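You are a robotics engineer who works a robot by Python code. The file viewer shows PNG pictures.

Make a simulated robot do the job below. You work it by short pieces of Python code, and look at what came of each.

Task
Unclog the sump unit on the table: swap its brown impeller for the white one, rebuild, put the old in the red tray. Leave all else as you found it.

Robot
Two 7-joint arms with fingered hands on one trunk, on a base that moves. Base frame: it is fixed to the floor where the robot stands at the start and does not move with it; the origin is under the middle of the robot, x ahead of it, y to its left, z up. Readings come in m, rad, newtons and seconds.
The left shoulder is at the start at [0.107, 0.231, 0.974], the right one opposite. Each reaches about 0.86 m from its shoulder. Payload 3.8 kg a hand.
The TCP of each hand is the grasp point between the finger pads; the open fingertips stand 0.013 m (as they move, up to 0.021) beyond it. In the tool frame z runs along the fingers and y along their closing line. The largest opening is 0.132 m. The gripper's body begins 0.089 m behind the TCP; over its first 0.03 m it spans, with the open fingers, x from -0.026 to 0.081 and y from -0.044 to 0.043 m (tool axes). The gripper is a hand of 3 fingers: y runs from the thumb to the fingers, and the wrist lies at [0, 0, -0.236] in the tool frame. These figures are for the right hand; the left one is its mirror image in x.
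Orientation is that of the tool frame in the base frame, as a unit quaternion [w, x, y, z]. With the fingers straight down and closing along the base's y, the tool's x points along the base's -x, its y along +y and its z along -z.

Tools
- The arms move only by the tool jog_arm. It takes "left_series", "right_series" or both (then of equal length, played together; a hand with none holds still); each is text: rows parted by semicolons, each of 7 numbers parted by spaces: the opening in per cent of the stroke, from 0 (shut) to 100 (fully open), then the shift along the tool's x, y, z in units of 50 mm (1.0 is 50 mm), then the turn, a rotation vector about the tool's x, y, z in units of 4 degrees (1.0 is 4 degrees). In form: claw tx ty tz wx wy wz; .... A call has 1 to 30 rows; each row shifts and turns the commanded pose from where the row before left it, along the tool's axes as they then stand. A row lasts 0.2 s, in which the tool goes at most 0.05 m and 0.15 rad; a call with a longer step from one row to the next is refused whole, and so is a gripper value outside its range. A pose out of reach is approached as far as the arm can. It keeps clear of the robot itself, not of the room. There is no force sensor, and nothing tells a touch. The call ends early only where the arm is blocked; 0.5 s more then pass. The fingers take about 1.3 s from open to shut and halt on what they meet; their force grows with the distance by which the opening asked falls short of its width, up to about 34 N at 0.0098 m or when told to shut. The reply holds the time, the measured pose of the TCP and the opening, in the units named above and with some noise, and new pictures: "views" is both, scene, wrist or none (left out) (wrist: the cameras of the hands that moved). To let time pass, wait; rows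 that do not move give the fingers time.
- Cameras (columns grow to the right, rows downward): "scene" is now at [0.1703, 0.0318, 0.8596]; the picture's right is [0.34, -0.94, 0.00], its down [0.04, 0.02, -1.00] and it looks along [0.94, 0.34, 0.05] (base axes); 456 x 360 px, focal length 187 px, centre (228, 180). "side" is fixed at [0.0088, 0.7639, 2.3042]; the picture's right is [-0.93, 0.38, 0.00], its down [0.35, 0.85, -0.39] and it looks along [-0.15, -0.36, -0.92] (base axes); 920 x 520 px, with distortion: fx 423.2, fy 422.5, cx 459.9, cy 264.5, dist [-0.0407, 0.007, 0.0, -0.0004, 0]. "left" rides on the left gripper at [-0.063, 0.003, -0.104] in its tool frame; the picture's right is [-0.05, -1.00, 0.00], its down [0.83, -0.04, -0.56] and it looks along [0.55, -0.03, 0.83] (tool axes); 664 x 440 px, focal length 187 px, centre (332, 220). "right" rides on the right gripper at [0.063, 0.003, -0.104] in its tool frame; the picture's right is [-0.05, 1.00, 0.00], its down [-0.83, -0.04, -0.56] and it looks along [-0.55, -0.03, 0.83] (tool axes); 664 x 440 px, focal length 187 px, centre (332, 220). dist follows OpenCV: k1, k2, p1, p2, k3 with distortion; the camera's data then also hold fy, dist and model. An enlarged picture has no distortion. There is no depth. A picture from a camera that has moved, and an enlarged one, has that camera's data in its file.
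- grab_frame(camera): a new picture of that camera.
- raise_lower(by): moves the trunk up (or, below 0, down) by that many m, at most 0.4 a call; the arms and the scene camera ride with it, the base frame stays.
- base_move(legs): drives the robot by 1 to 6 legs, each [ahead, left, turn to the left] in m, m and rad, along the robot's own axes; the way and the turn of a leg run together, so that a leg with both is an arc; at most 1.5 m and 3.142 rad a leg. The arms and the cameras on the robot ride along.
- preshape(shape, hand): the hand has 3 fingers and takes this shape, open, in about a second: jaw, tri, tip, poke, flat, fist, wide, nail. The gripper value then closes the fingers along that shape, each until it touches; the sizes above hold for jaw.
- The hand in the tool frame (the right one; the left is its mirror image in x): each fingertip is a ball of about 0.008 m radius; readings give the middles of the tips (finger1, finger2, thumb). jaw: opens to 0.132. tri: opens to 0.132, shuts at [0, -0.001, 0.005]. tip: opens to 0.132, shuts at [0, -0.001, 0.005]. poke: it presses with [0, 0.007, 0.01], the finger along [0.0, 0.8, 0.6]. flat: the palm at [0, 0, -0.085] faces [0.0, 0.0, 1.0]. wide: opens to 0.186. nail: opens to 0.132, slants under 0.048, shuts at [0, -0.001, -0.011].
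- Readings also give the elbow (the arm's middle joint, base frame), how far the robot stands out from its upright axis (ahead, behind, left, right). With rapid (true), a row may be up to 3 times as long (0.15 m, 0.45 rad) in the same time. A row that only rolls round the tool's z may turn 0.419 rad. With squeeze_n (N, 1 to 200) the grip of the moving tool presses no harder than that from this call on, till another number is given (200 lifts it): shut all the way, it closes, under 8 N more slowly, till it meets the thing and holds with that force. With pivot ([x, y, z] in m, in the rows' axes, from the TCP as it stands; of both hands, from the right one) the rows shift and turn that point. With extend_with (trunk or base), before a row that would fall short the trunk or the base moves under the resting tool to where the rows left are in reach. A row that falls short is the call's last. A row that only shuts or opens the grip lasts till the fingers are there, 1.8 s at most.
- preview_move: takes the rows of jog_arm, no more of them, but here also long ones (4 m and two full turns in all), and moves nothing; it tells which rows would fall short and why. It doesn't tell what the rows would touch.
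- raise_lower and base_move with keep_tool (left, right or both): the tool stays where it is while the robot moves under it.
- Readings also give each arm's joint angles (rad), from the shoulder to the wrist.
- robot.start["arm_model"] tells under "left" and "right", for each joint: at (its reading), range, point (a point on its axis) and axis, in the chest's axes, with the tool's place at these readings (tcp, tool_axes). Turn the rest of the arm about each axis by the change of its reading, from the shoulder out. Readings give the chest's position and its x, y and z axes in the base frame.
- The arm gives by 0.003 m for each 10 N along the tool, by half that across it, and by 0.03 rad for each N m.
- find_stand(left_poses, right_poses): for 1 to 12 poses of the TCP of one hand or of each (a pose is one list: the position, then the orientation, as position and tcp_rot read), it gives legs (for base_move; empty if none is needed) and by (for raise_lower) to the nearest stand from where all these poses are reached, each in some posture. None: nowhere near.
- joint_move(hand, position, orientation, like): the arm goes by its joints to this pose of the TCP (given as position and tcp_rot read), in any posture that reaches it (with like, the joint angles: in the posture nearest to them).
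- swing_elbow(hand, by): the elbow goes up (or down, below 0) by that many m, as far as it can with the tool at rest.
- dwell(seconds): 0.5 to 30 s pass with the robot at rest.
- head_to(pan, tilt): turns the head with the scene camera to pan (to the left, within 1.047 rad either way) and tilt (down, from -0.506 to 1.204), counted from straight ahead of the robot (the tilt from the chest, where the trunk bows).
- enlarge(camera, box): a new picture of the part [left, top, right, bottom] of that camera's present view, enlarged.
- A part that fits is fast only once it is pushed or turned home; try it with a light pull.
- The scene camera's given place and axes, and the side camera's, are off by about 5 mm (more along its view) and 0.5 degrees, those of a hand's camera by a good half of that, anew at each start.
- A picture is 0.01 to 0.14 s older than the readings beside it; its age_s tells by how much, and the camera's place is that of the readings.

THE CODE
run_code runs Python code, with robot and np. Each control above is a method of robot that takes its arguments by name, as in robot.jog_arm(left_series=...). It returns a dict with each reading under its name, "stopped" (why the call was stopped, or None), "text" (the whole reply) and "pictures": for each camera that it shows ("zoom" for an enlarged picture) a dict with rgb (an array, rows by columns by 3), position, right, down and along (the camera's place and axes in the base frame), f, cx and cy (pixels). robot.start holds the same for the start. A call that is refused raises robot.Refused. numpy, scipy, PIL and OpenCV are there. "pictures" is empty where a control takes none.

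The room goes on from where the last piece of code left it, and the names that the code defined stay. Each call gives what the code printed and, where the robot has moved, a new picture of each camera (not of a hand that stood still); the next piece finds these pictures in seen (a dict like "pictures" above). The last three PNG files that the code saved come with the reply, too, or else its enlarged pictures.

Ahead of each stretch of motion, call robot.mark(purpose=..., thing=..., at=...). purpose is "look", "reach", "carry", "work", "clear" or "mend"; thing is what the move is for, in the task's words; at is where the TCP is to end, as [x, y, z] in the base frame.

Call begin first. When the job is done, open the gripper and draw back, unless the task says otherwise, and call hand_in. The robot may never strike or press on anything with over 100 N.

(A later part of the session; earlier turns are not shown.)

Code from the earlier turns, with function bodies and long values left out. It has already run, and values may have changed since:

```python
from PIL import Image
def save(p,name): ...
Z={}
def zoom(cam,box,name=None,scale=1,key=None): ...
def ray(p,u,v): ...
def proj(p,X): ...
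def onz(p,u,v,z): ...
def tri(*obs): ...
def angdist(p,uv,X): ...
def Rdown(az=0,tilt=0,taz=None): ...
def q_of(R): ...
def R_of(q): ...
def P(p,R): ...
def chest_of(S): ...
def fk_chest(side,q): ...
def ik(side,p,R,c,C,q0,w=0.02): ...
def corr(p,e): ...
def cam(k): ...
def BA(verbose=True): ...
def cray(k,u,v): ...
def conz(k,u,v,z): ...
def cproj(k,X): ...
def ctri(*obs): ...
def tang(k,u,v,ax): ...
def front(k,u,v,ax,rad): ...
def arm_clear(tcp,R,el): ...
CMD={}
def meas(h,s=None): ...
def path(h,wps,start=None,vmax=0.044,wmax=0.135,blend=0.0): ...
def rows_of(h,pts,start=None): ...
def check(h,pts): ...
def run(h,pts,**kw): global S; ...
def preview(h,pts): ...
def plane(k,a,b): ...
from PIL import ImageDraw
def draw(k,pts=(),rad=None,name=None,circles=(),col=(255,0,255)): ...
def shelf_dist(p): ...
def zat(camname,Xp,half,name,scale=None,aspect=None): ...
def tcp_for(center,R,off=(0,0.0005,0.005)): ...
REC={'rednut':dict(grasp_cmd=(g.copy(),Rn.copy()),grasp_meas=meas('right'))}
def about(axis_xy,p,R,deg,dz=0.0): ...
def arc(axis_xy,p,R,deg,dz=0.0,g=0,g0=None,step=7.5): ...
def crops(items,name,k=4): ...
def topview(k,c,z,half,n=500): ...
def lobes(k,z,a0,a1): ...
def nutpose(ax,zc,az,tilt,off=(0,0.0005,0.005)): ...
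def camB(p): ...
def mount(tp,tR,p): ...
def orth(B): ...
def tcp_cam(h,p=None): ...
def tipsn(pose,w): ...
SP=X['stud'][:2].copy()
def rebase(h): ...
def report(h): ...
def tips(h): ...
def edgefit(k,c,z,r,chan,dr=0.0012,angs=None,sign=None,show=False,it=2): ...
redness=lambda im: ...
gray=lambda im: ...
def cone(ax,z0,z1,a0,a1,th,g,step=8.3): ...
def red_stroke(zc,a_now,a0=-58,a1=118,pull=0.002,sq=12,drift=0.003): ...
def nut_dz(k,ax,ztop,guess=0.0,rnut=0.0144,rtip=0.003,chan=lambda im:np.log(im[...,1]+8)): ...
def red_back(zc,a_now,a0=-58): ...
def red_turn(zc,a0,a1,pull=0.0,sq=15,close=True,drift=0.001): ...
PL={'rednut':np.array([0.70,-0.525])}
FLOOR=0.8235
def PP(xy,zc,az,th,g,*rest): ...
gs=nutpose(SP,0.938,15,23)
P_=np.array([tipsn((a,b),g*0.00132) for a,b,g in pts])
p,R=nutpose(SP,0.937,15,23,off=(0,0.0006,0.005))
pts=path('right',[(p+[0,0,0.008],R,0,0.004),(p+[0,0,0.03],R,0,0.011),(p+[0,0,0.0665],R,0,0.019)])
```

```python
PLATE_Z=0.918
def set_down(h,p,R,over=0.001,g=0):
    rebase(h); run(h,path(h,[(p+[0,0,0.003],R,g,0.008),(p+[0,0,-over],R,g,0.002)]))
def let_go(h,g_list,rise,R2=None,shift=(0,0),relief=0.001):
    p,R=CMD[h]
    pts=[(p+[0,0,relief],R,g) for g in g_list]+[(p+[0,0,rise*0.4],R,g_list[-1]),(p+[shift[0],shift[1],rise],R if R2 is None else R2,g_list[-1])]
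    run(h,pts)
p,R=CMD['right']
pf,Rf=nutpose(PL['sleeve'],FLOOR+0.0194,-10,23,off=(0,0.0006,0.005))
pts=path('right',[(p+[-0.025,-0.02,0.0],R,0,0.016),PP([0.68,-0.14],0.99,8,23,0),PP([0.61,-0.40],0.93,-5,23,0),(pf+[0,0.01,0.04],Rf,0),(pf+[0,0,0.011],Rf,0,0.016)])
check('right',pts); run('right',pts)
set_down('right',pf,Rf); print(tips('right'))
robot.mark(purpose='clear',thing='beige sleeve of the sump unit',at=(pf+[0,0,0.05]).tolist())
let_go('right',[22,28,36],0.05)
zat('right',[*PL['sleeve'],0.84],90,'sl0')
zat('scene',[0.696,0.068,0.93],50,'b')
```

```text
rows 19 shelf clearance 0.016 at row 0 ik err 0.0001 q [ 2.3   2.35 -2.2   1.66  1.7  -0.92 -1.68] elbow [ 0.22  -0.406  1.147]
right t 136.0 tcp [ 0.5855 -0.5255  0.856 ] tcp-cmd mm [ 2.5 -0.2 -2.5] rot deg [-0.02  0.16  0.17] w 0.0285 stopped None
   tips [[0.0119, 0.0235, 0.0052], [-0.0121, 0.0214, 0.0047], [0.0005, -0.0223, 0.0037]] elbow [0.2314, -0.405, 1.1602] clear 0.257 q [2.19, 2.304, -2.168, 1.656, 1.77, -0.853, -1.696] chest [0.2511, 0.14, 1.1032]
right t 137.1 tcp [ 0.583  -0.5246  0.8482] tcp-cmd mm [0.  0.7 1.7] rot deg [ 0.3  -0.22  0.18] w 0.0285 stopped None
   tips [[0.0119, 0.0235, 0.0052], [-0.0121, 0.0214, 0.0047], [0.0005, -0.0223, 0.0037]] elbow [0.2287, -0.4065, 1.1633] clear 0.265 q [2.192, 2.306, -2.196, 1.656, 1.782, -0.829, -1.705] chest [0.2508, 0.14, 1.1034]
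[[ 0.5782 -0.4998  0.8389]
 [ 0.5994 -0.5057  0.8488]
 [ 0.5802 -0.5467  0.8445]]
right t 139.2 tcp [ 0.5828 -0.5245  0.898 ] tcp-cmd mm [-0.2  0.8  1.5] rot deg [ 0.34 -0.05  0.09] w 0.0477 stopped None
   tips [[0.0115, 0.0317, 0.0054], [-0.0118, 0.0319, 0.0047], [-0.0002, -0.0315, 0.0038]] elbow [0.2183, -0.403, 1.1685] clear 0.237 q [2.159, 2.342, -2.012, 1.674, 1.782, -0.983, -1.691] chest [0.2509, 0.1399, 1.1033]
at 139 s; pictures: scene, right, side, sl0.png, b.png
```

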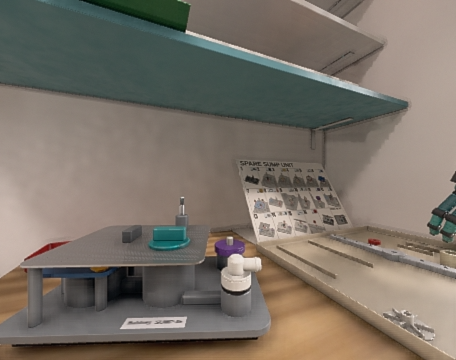

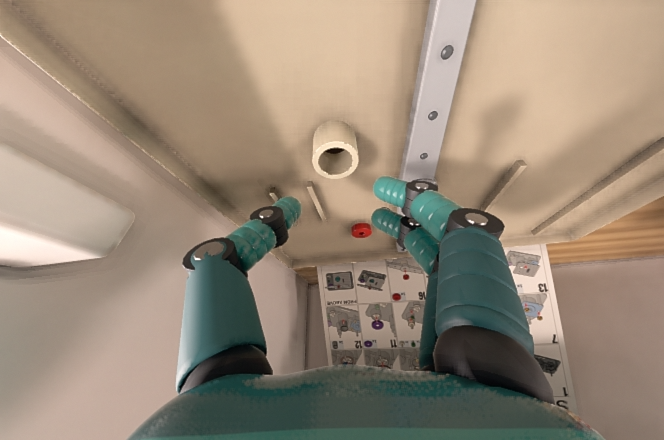

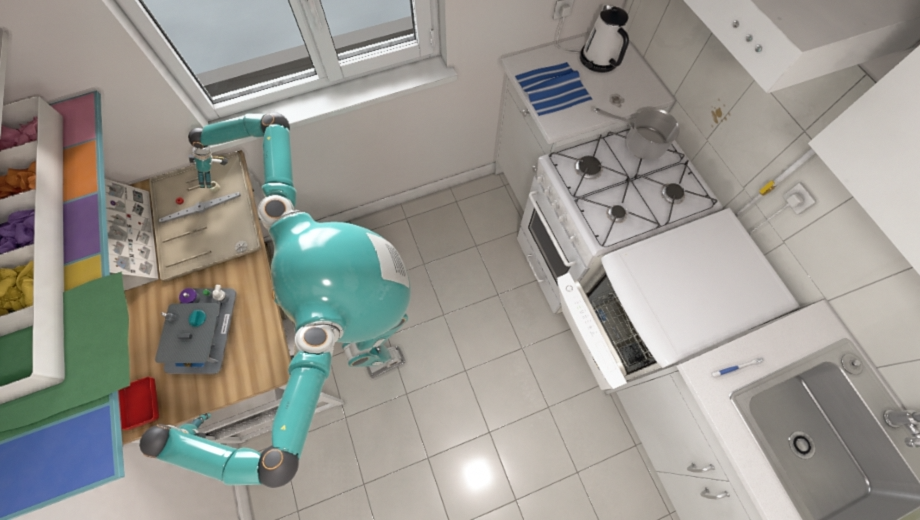

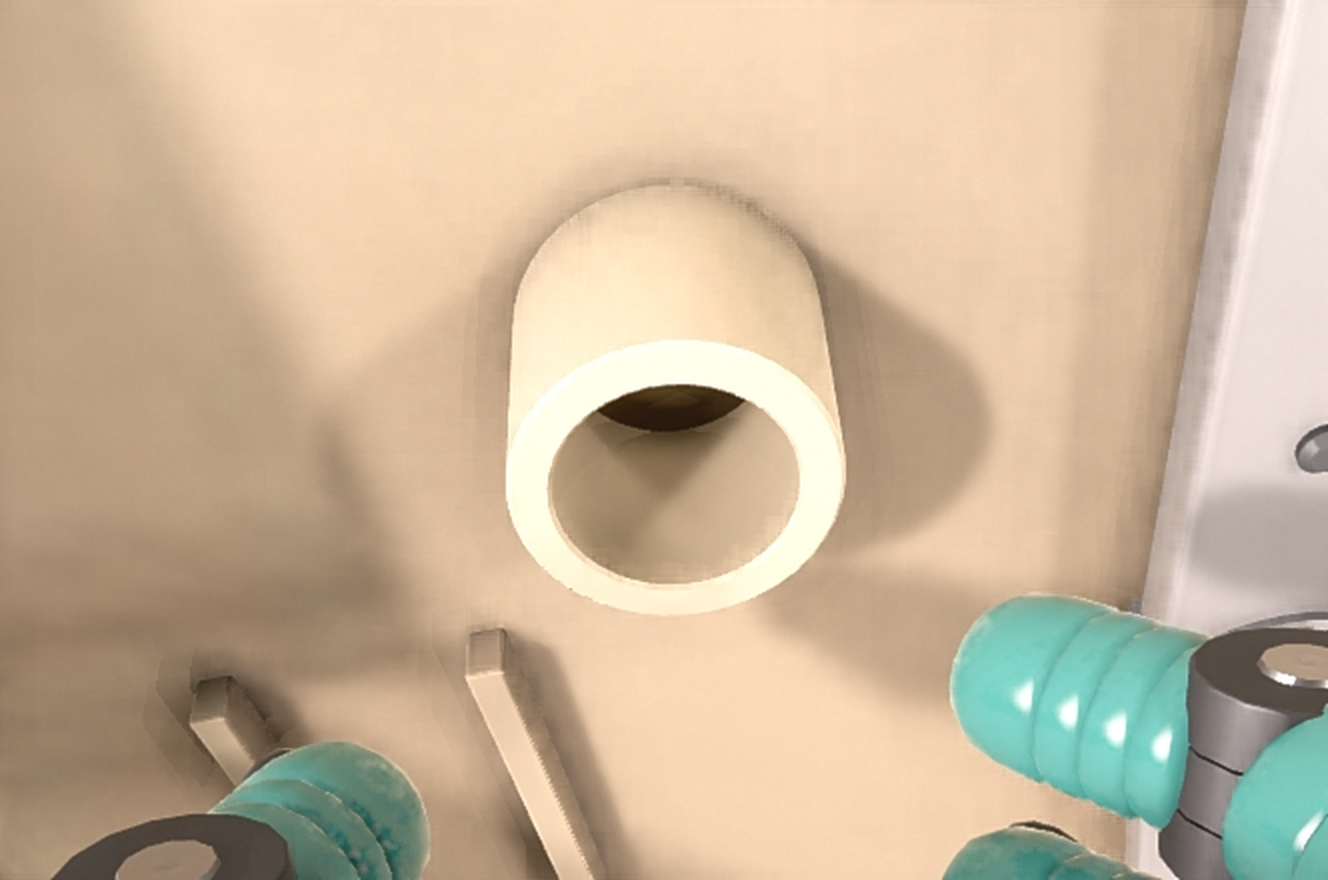

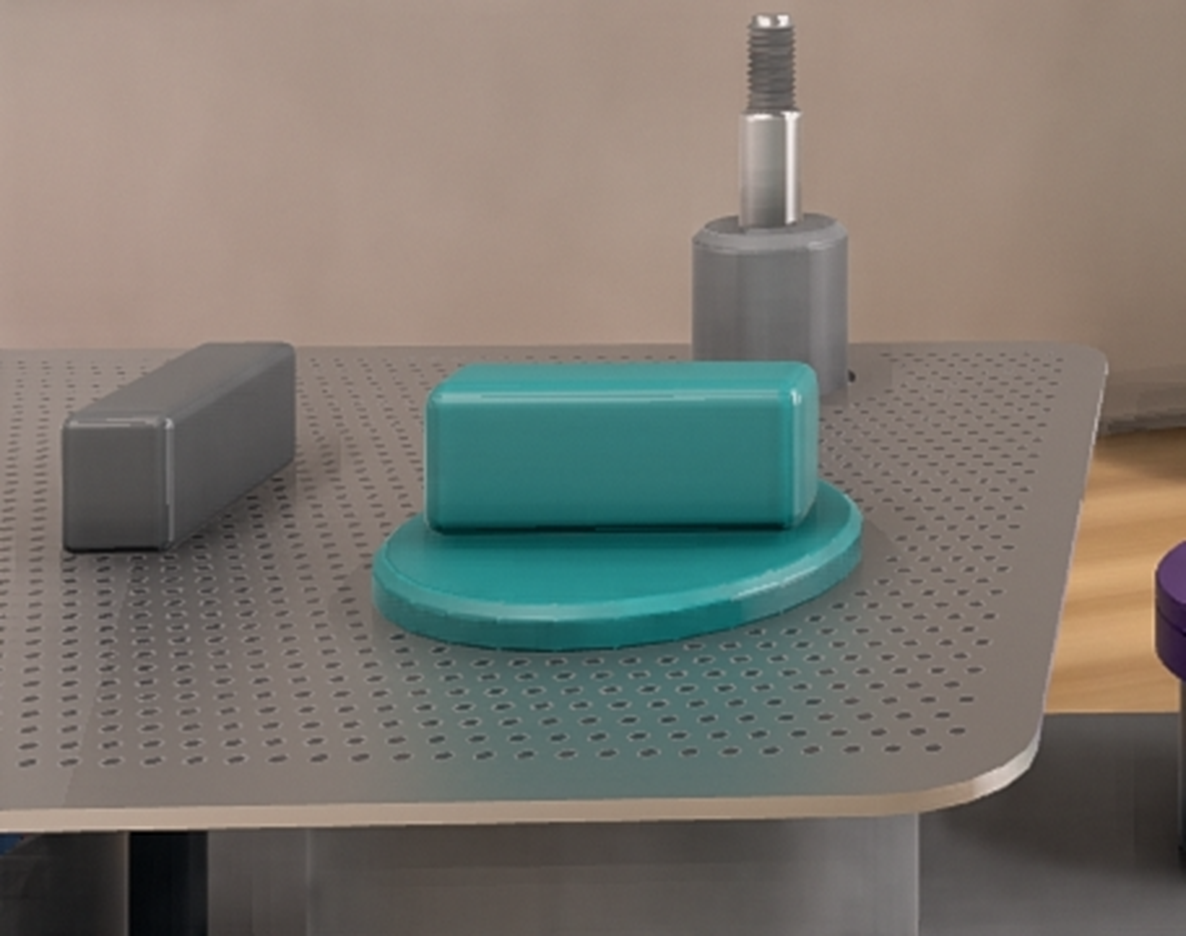

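```python
PL['sleeve']=conz('sl0',676,482,FLOOR+0.0276)[:2]; print(PL['sleeve'])
Z['h11']=Z['b']
print('teal near-top right',ctri(('b',795,394),('r6',921,90),('r2',757,500)))
print('teal near-top left',ctri(('b',428,397),('r6',1044,258),('r2',906,539)))
print('teal bottom',conz('b',430,532,0.922),conz('b',793,528,0.922))
print('plate h near-top right',ctri(('b',169,419),('r6',1064,376),('r2',1011,592)),'left',ctri(('b',65,420),('r6',1085,402),('r2',1046,601)))
print('plate h bottom',conz('b',168,549,0.918),conz('b',65,551,0.918),conz('b',297,452,0.918))
def topimg(k,c,z,half,n=700):
    im=Image.fromarray(topview(k,c,z,half,n)); d=ImageDraw.Draw(im)
    st=0.01 if half<0.08 else 0.02
    for x in np.arange(np.ceil((c[0]-half)/st)*st,c[0]+half,st):
        v=(c[0]+half-x)/(2*half)*(n-1); d.line([0,v,12,v],fill=(255,255,0)); d.text((14,v-5),'%.2f'%x,fill=(255,255,0))
    for y in np.arange(np.ceil((c[1]-half)/st)*st,c[1]+half,st):
        u=(c[1]+half-y)/(2*half)*(n-1); d.line([u,0,u,12],fill=(255,255,0)); d.text((u-10,14),'%.2f'%y,fill=(255,255,0))
    return np.array(im)
def topxy(c,half,u,v,n=700): return np.array([c[0]+half-v/(n-1)*2*half,c[1]+half-u/(n-1)*2*half])
Image.fromarray(np.hstack([topimg('r2',[0.72,0.09],0.938,0.06),topimg('r2',[0.72,0.09],0.934,0.06)])).save('cmp.png')
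Image.fromarray(topimg('r2',[0.74,0.11],0.918,0.15,1000)).save('cmp2.png')
```

```text
[ 0.5821 -0.5231]
teal near-top right (array([0.6816, 0.0455, 0.9405]), array([0.0003, 0.0005, 0.0006]))
teal near-top left (array([0.6967, 0.0867, 0.9408]), array([0.0003, 0.0003, 0.0005]))
teal bottom [0.7038 0.0864 0.922 ] [0.6871 0.0449 0.922 ]
plate h near-top right (array([0.7192, 0.1169, 0.9359]), array([0.0009, 0.001 , 0.0016])) left (array([0.7234, 0.1281, 0.9358]), array([0.0003, 0.0008, 0.0011]))
plate h bottom [0.7233 0.1164 0.918 ] [0.7277 0.1283 0.918 ] [0.7631 0.1019 0.918 ]
at 139 s; pictures: cmp.png, cmp2.png
```

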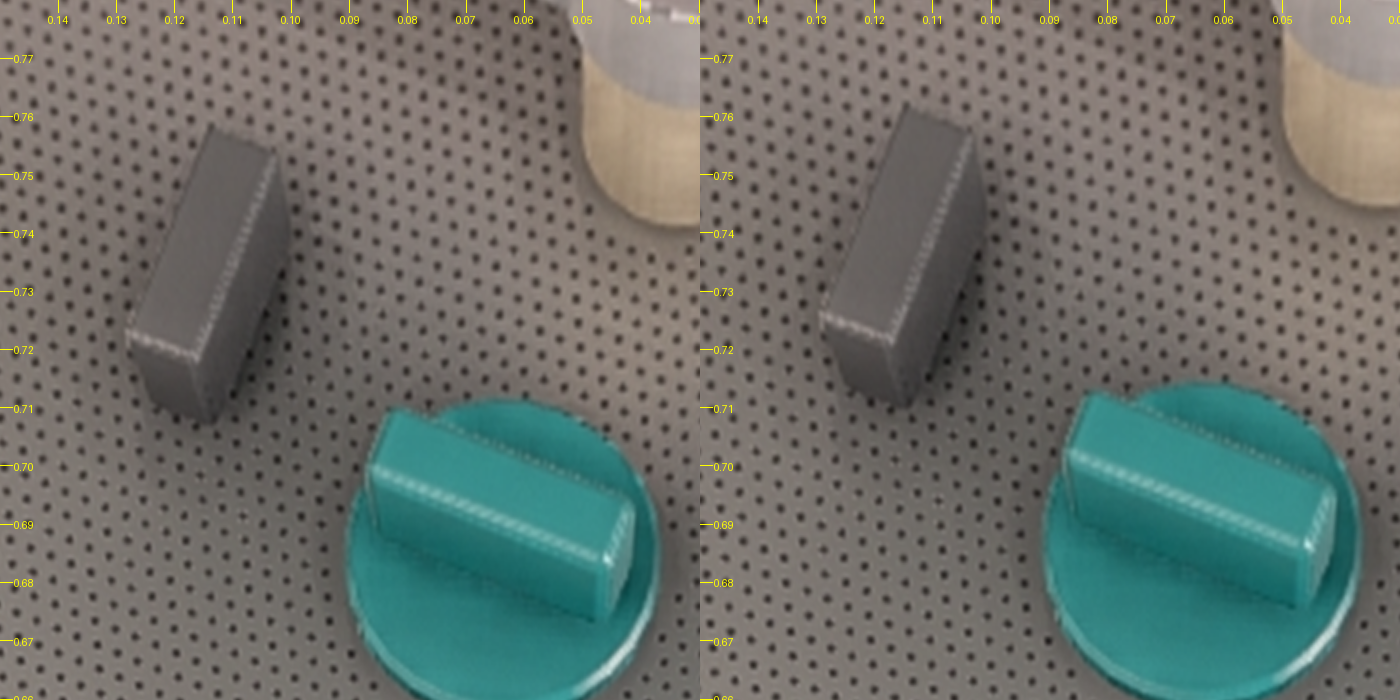

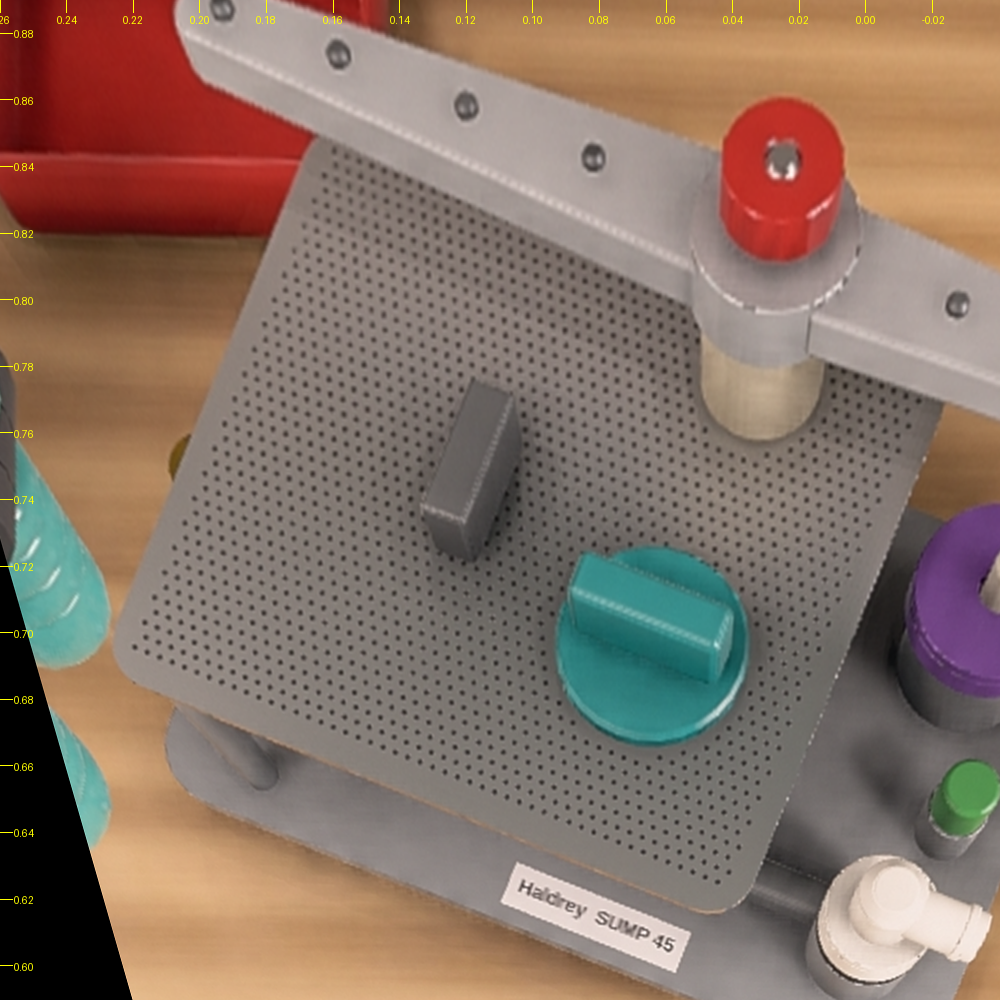

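```python
CUP=np.array([0.6947,0.0640]); AZC=-111.0
gc=nutpose(CUP,0.935,AZC,0,off=(0,-0.0005,0.005))
robot.mark(purpose='reach',thing='teal filter cup of the sump unit',at=gc[0].tolist())
rebase('right')
pts=path('right',[PP([0.62,-0.30],0.96,-45,12,36),PP([0.665,-0.06],0.985,-90,3,32),PP(CUP+[-0.008,-0.02],0.975,AZC,0,28),PP(CUP,0.953,AZC,0,27,0.016)])
check('right',pts); preview('right',pts)
run('right',pts); print(tips('right'))
zat('right',[*CUP,0.935],100,'c'); draw('c',tips('right'),0.008,circles=[([*CUP,0.9235],0.028)])
zat('scene',[*CUP,0.94],50,'b'); draw('b',tips('right'),0.008,circles=[([*CUP,0.9235],0.028)])
```

```text
rows 17 shelf clearance 0.015 at row 13 ik err 0.0002 q [ 2.25  0.96 -1.58  1.79  1.91 -1.42  1.63] elbow [ 0.578 -0.209  1.229]
every row is in reach
right fingertips at the last pose, as now bent (base frame): [[0.728, 0.062, 0.951], [0.72, 0.039, 0.951], [0.665, 0.073, 0.952]]
right t 143.0 tcp [0.6939 0.0621 0.9571] tcp-cmd mm [-0.4 -2.1 -0.9] rot deg [-0.03 -0.01 -0.27] w 0.0356 stopped None
   tips [[0.0123, 0.0258, 0.0064], [-0.0116, 0.0261, 0.005], [0.0005, -0.0265, 0.004]] elbow [0.5743, -0.21, 1.2399] clear 0.033 q [2.267, 0.965, -1.623, 1.801, 1.923, -1.386, 1.625] chest [0.2519, 0.1412, 1.1048]
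[[0.7224 0.0642 0.9507]
 [0.714  0.0418 0.9521]
 [0.6694 0.0722 0.9531]]
at 143 s; pictures: scene, right, side, c.png, b.png
```

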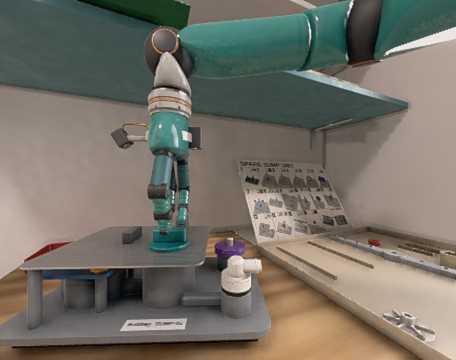

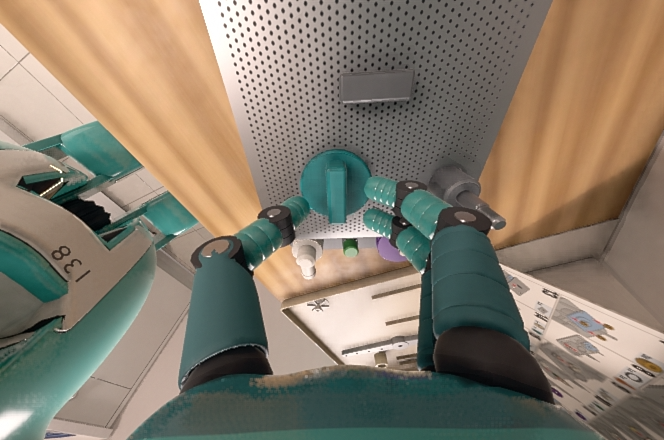

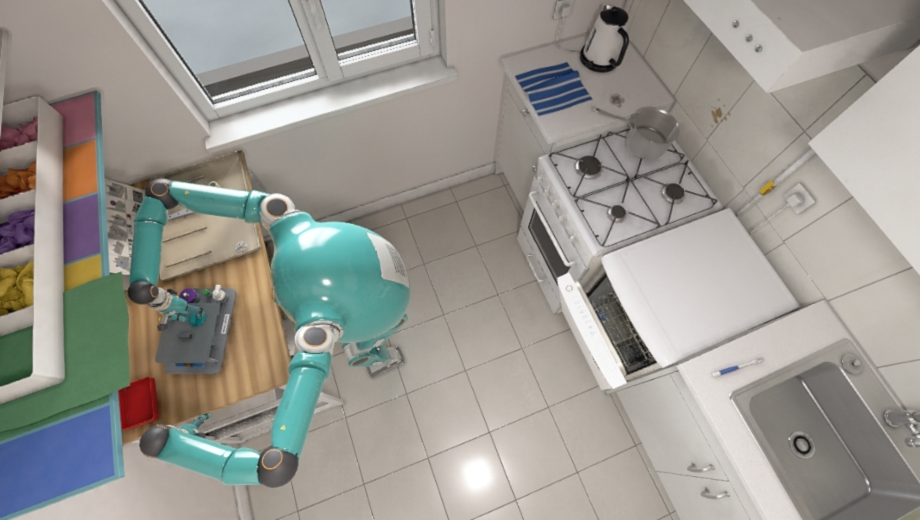

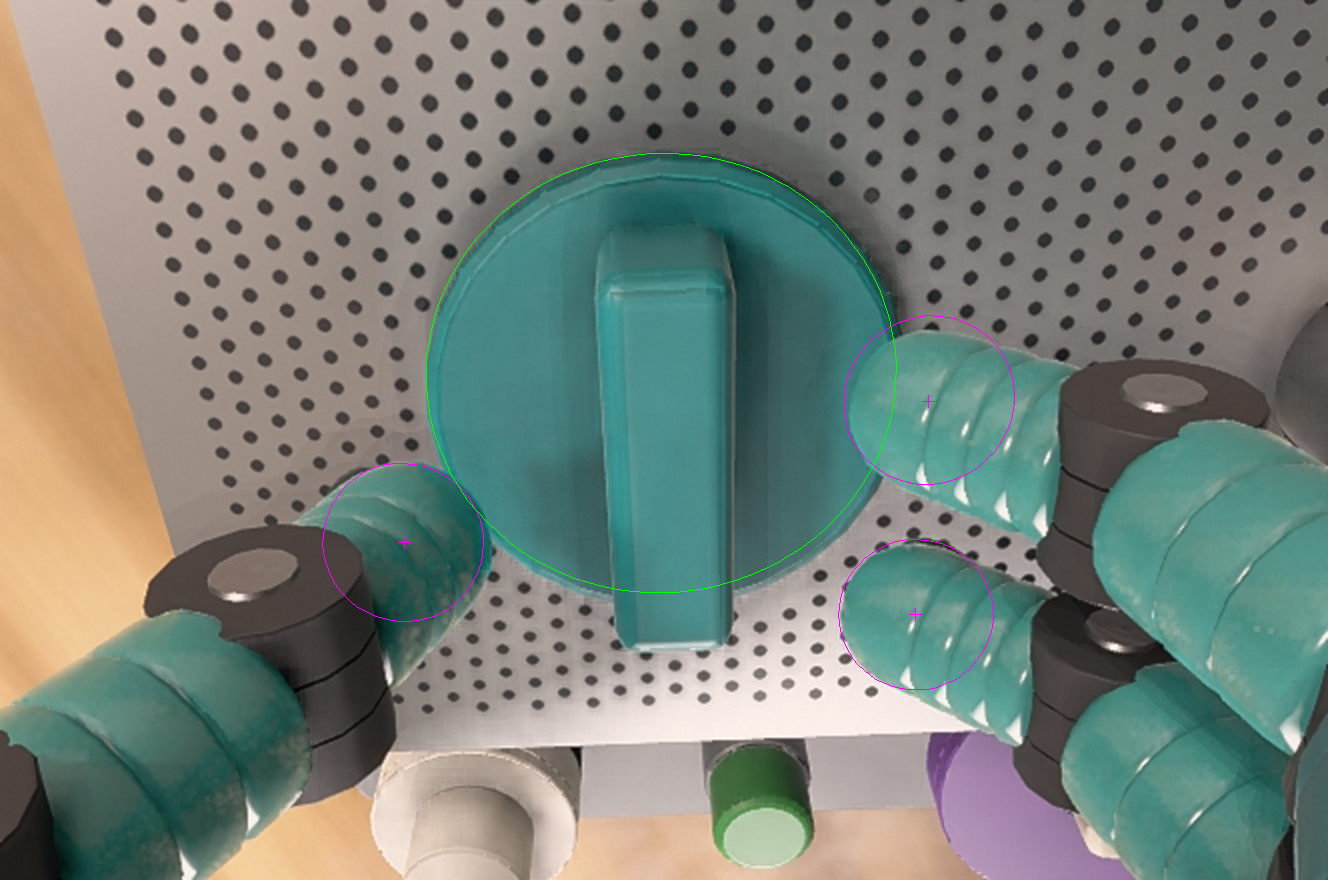

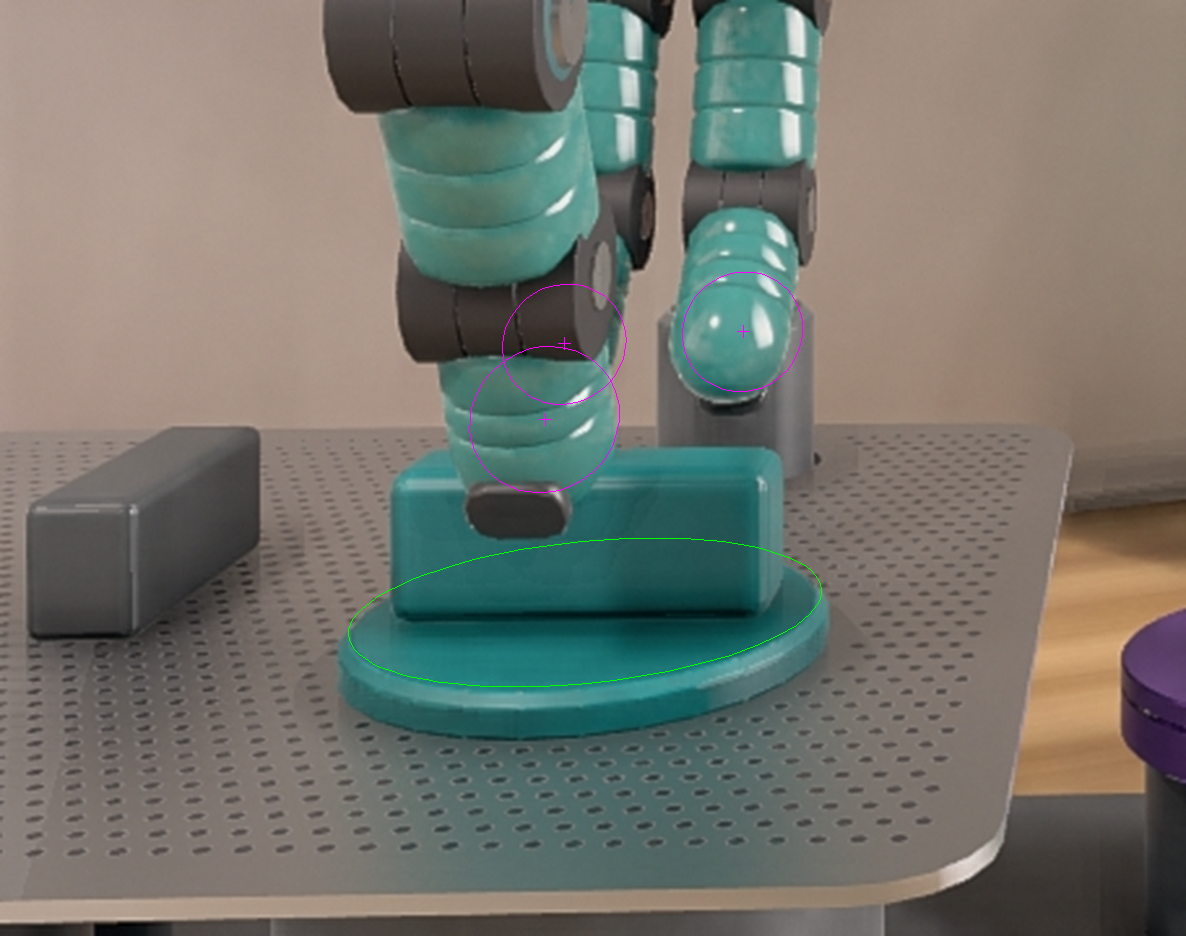

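```python
rebase('right')
p,R=nutpose(CUP+[0,-0.0008],0.9355,AZC,0,off=(0,-0.0005,0.005))
run('right',path('right',[(p+[0,0,0.006],R,22,0.012),(p,R,20,0.006)])+[(p,R,0)],squeeze_n=20); print(tips('right'))
REC['cup']=dict(grasp=tcp_cam('right'))
zat('right',[*CUP,0.935],100,'cup_g')
robot.mark(purpose='work',thing='teal filter cup of the sump unit',at=(p+[0,0,0.06]).tolist())
run('right',path('right',[(p+[0,0,0.004],R,0,0.002)]))
zat('scene',[*CUP,0.93],50,'b')
```

```text
right t 145.1 tcp [0.6969 0.0624 0.9397] tcp-cmd mm [ 1.7 -0.7 -0.8] rot deg [ 0.14 -0.    0.27] w 0.0106 stopped None
   tips [[0.0121, 0.0122, 0.0047], [-0.0124, 0.0107, 0.005], [0.0002, -0.0149, 0.003]] elbow [0.5784, -0.2074, 1.2279] clear 0.047 q [2.239, 0.956, -1.632, 1.805, 1.894, -1.361, 1.623] chest [0.2519, 0.1412, 1.1048]
[[0.7126 0.0694 0.935 ]
 [0.7025 0.047  0.9346]
 [0.683  0.0678 0.9367]]
right t 145.9 tcp [0.697  0.0623 0.94  ] tcp-cmd mm [ 1.9 -0.7 -4.5] rot deg [0.09 0.09 0.27] w 0.0102 stopped None
   tips [[0.0123, 0.0113, 0.0053], [-0.0124, 0.0107, 0.005], [-0.0001, -0.0149, 0.0041]] elbow [0.575, -0.2099, 1.2315] clear 0.047 q [2.265, 0.958, -1.658, 1.805, 1.911, -1.349, 1.616] chest [0.2519, 0.14, 1.1023]
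at 146 s; pictures: scene, right, side, cup_g.png, b.png
```

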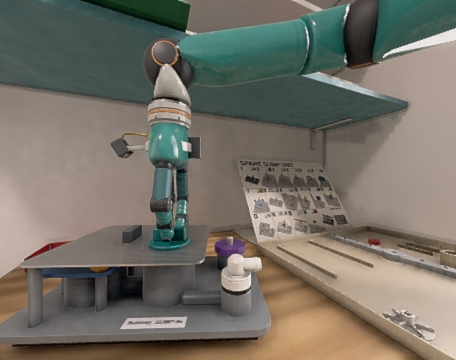

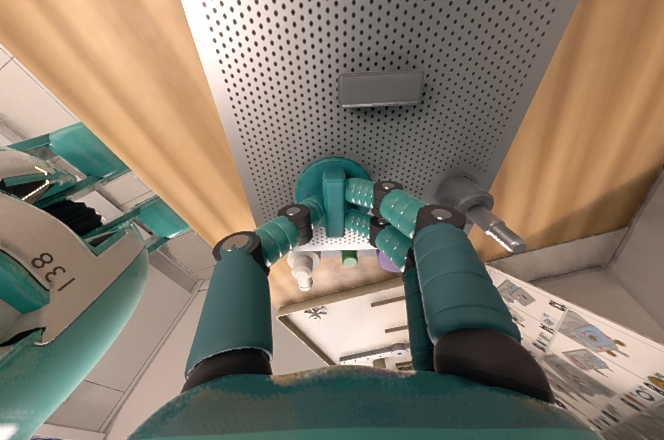

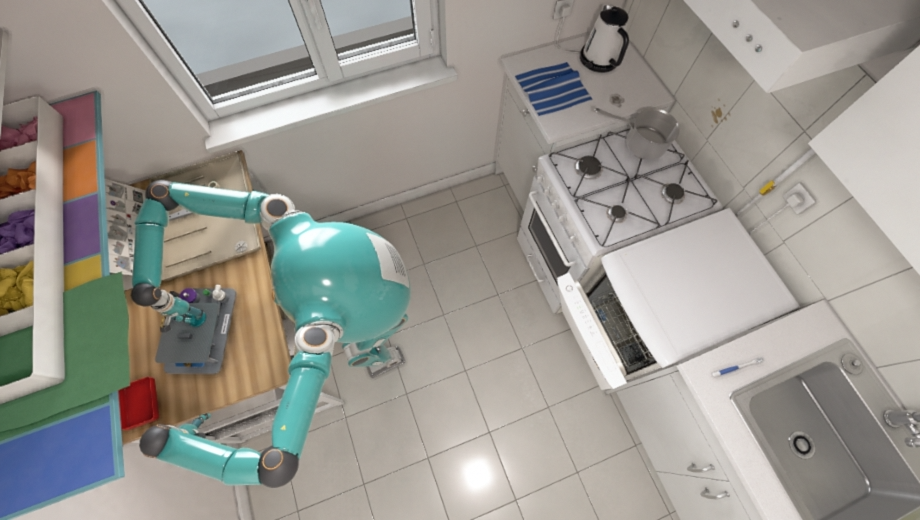

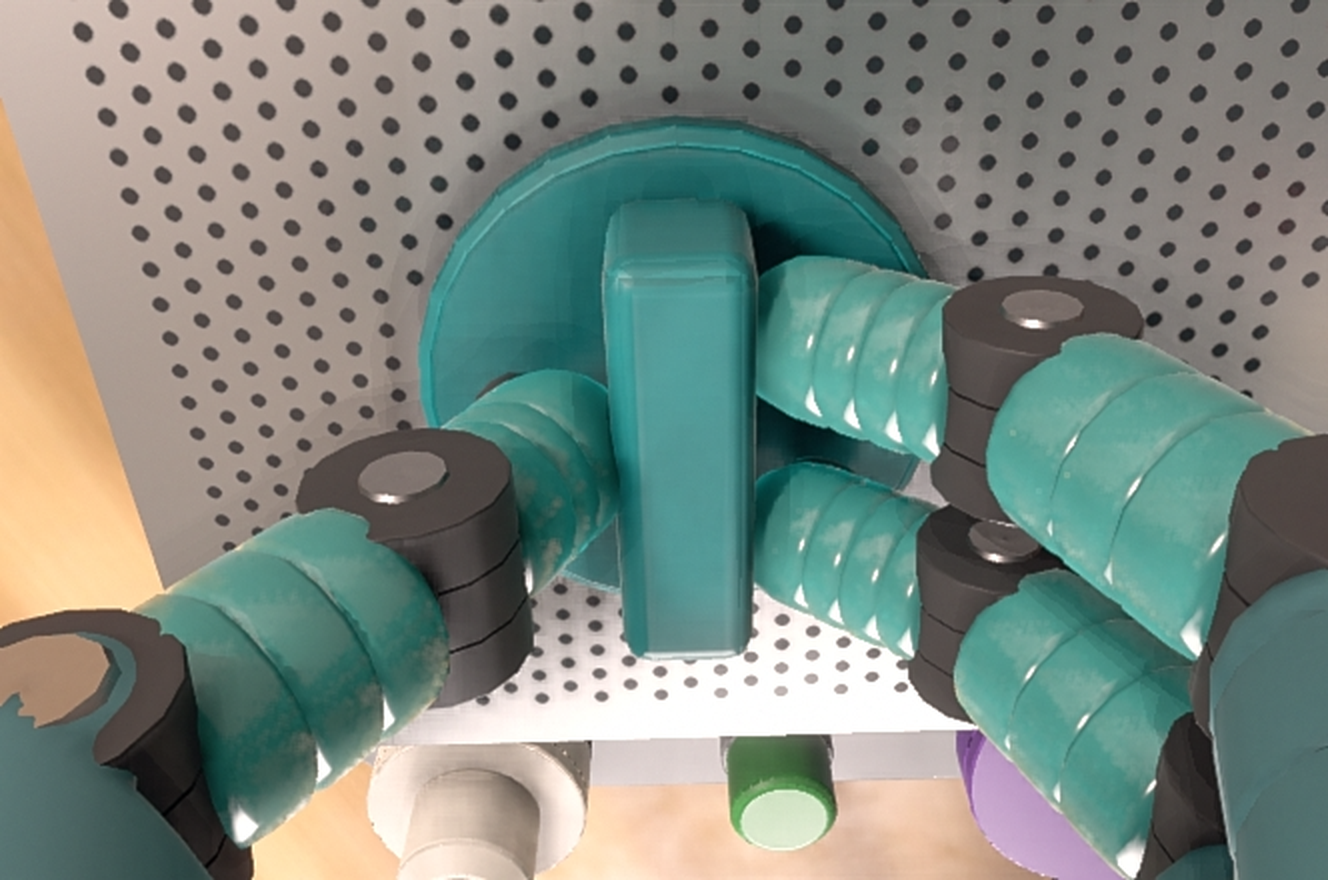

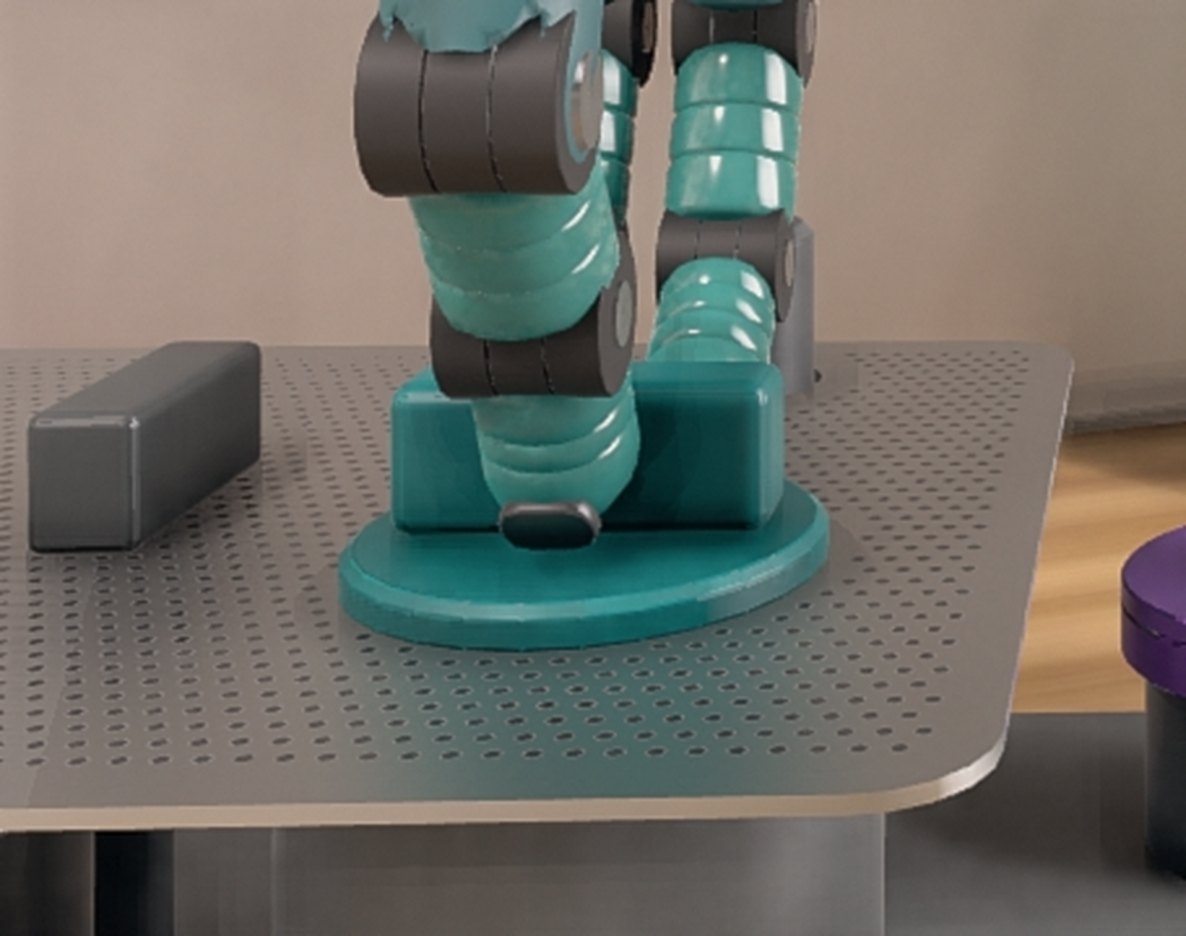

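```python
p0,R0=CMD['right']; p0=p0+[0,0,-0.002]
cax=(p0+R0@np.array([0,-0.001,0]))[:2]
run('right',[(p0,R0,0)]+arc(cax,p0,R0,30,0,0,step=6))
zat('right',[*CUP,0.935],100,'c'); zat('scene',[*CUP,0.93],50,'b')
```

```text
right t 147.4 tcp [0.6962 0.0635 0.9411] tcp-cmd mm [ 1.  -0.  -1.4] rot deg [-0.12 -0.09  0.19] w 0.0102 stopped None
   tips [[0.0123, 0.0113, 0.0053], [-0.0124, 0.0107, 0.005], [-0.0001, -0.0149, 0.0041]] elbow [0.5822, -0.2073, 1.2197] clear 0.047 q [2.215, 0.955, -1.585, 1.805, 1.873, -1.396, 1.115] chest [0.2518, 0.1395, 1.1024]
at 147 s; pictures: scene, right, side, c.png, b.png
```

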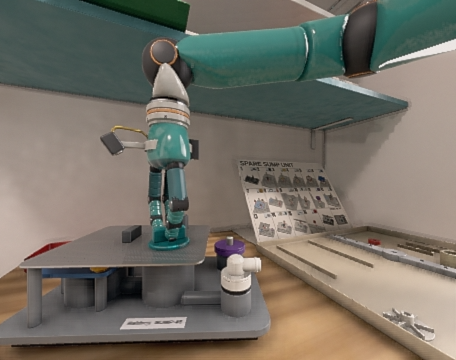

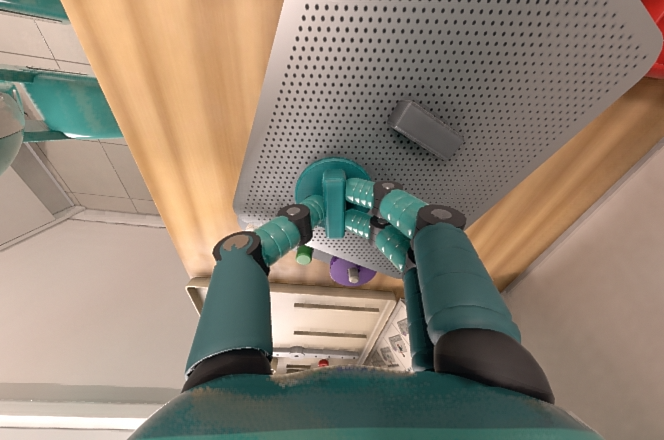

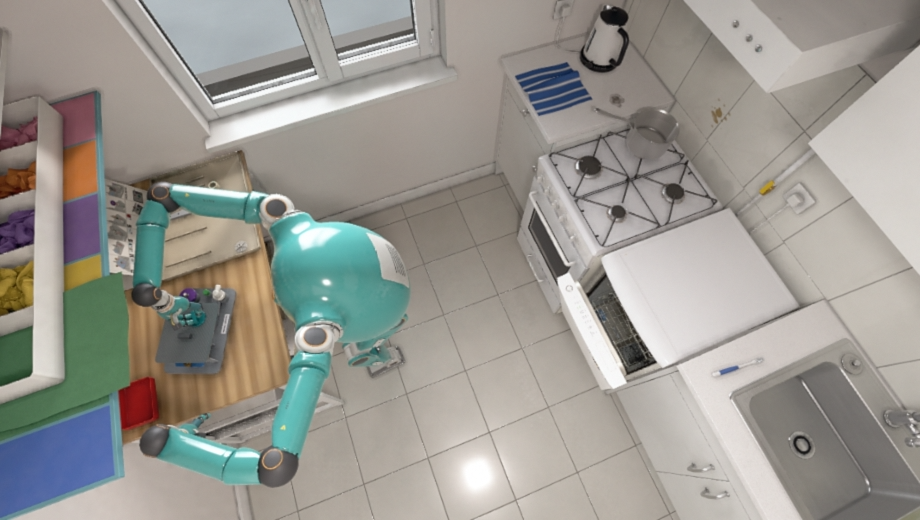

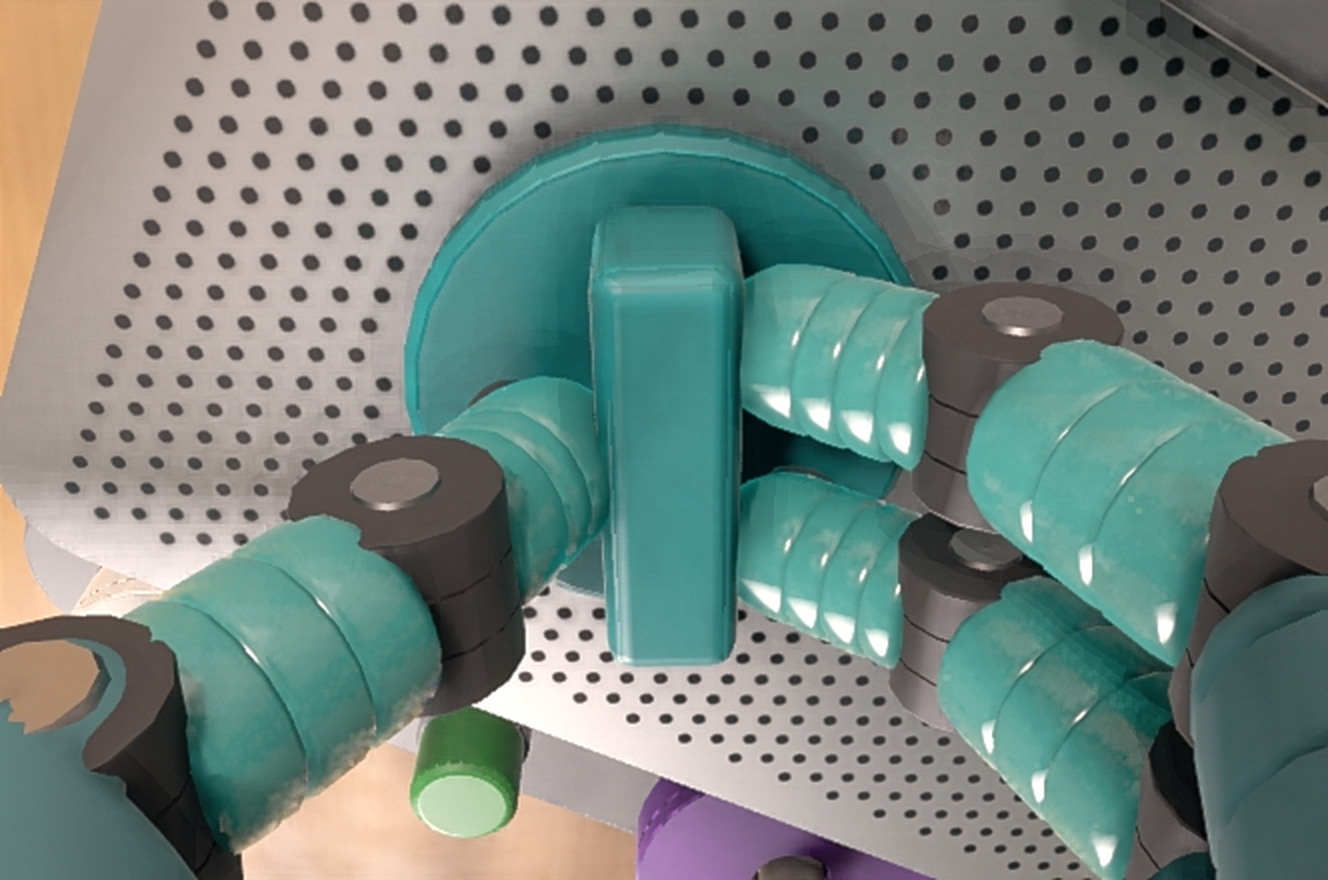

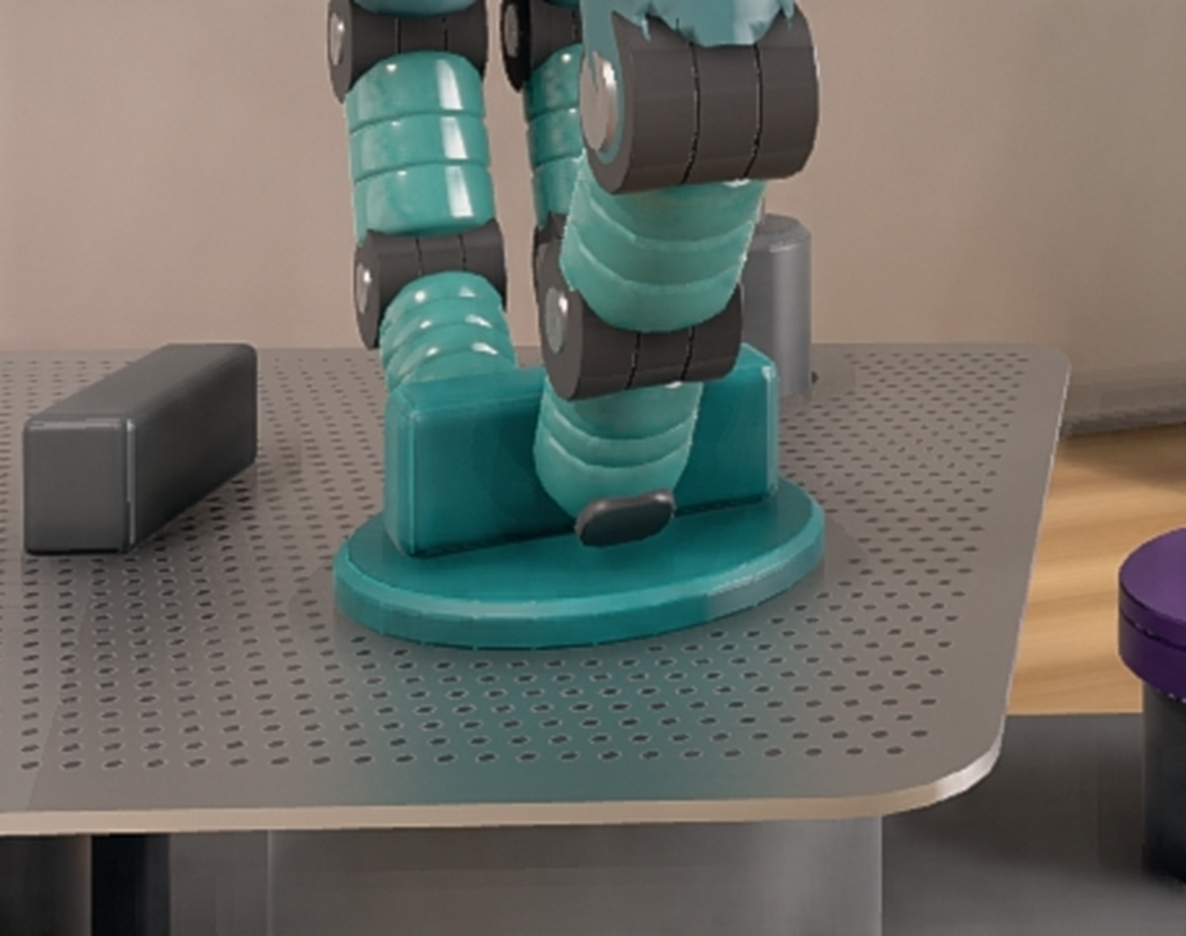

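```python
p,R=CMD['right']
run('right',arc(cax,p,R,32,0.0015,0,step=6.5))
zat('right',[*CUP,0.935],100,'c'); zat('scene',[*CUP,0.93],50,'b')
```

```text
right t 148.7 tcp [0.6944 0.0655 0.9408] tcp-cmd mm [-0.6  1.4 -3.2] rot deg [-0.25  0.22  0.3 ] w 0.0102 stopped None
   tips [[0.0123, 0.0113, 0.0053], [-0.0124, 0.0107, 0.005], [-0.0001, -0.0149, 0.0041]] elbow [0.5891, -0.21, 1.2147] clear 0.048 q [2.178, 0.951, -1.536, 1.799, 1.855, -1.431, 0.565] chest [0.2515, 0.1396, 1.1027]
at 149 s; pictures: scene, right, side, c.png, b.png
```

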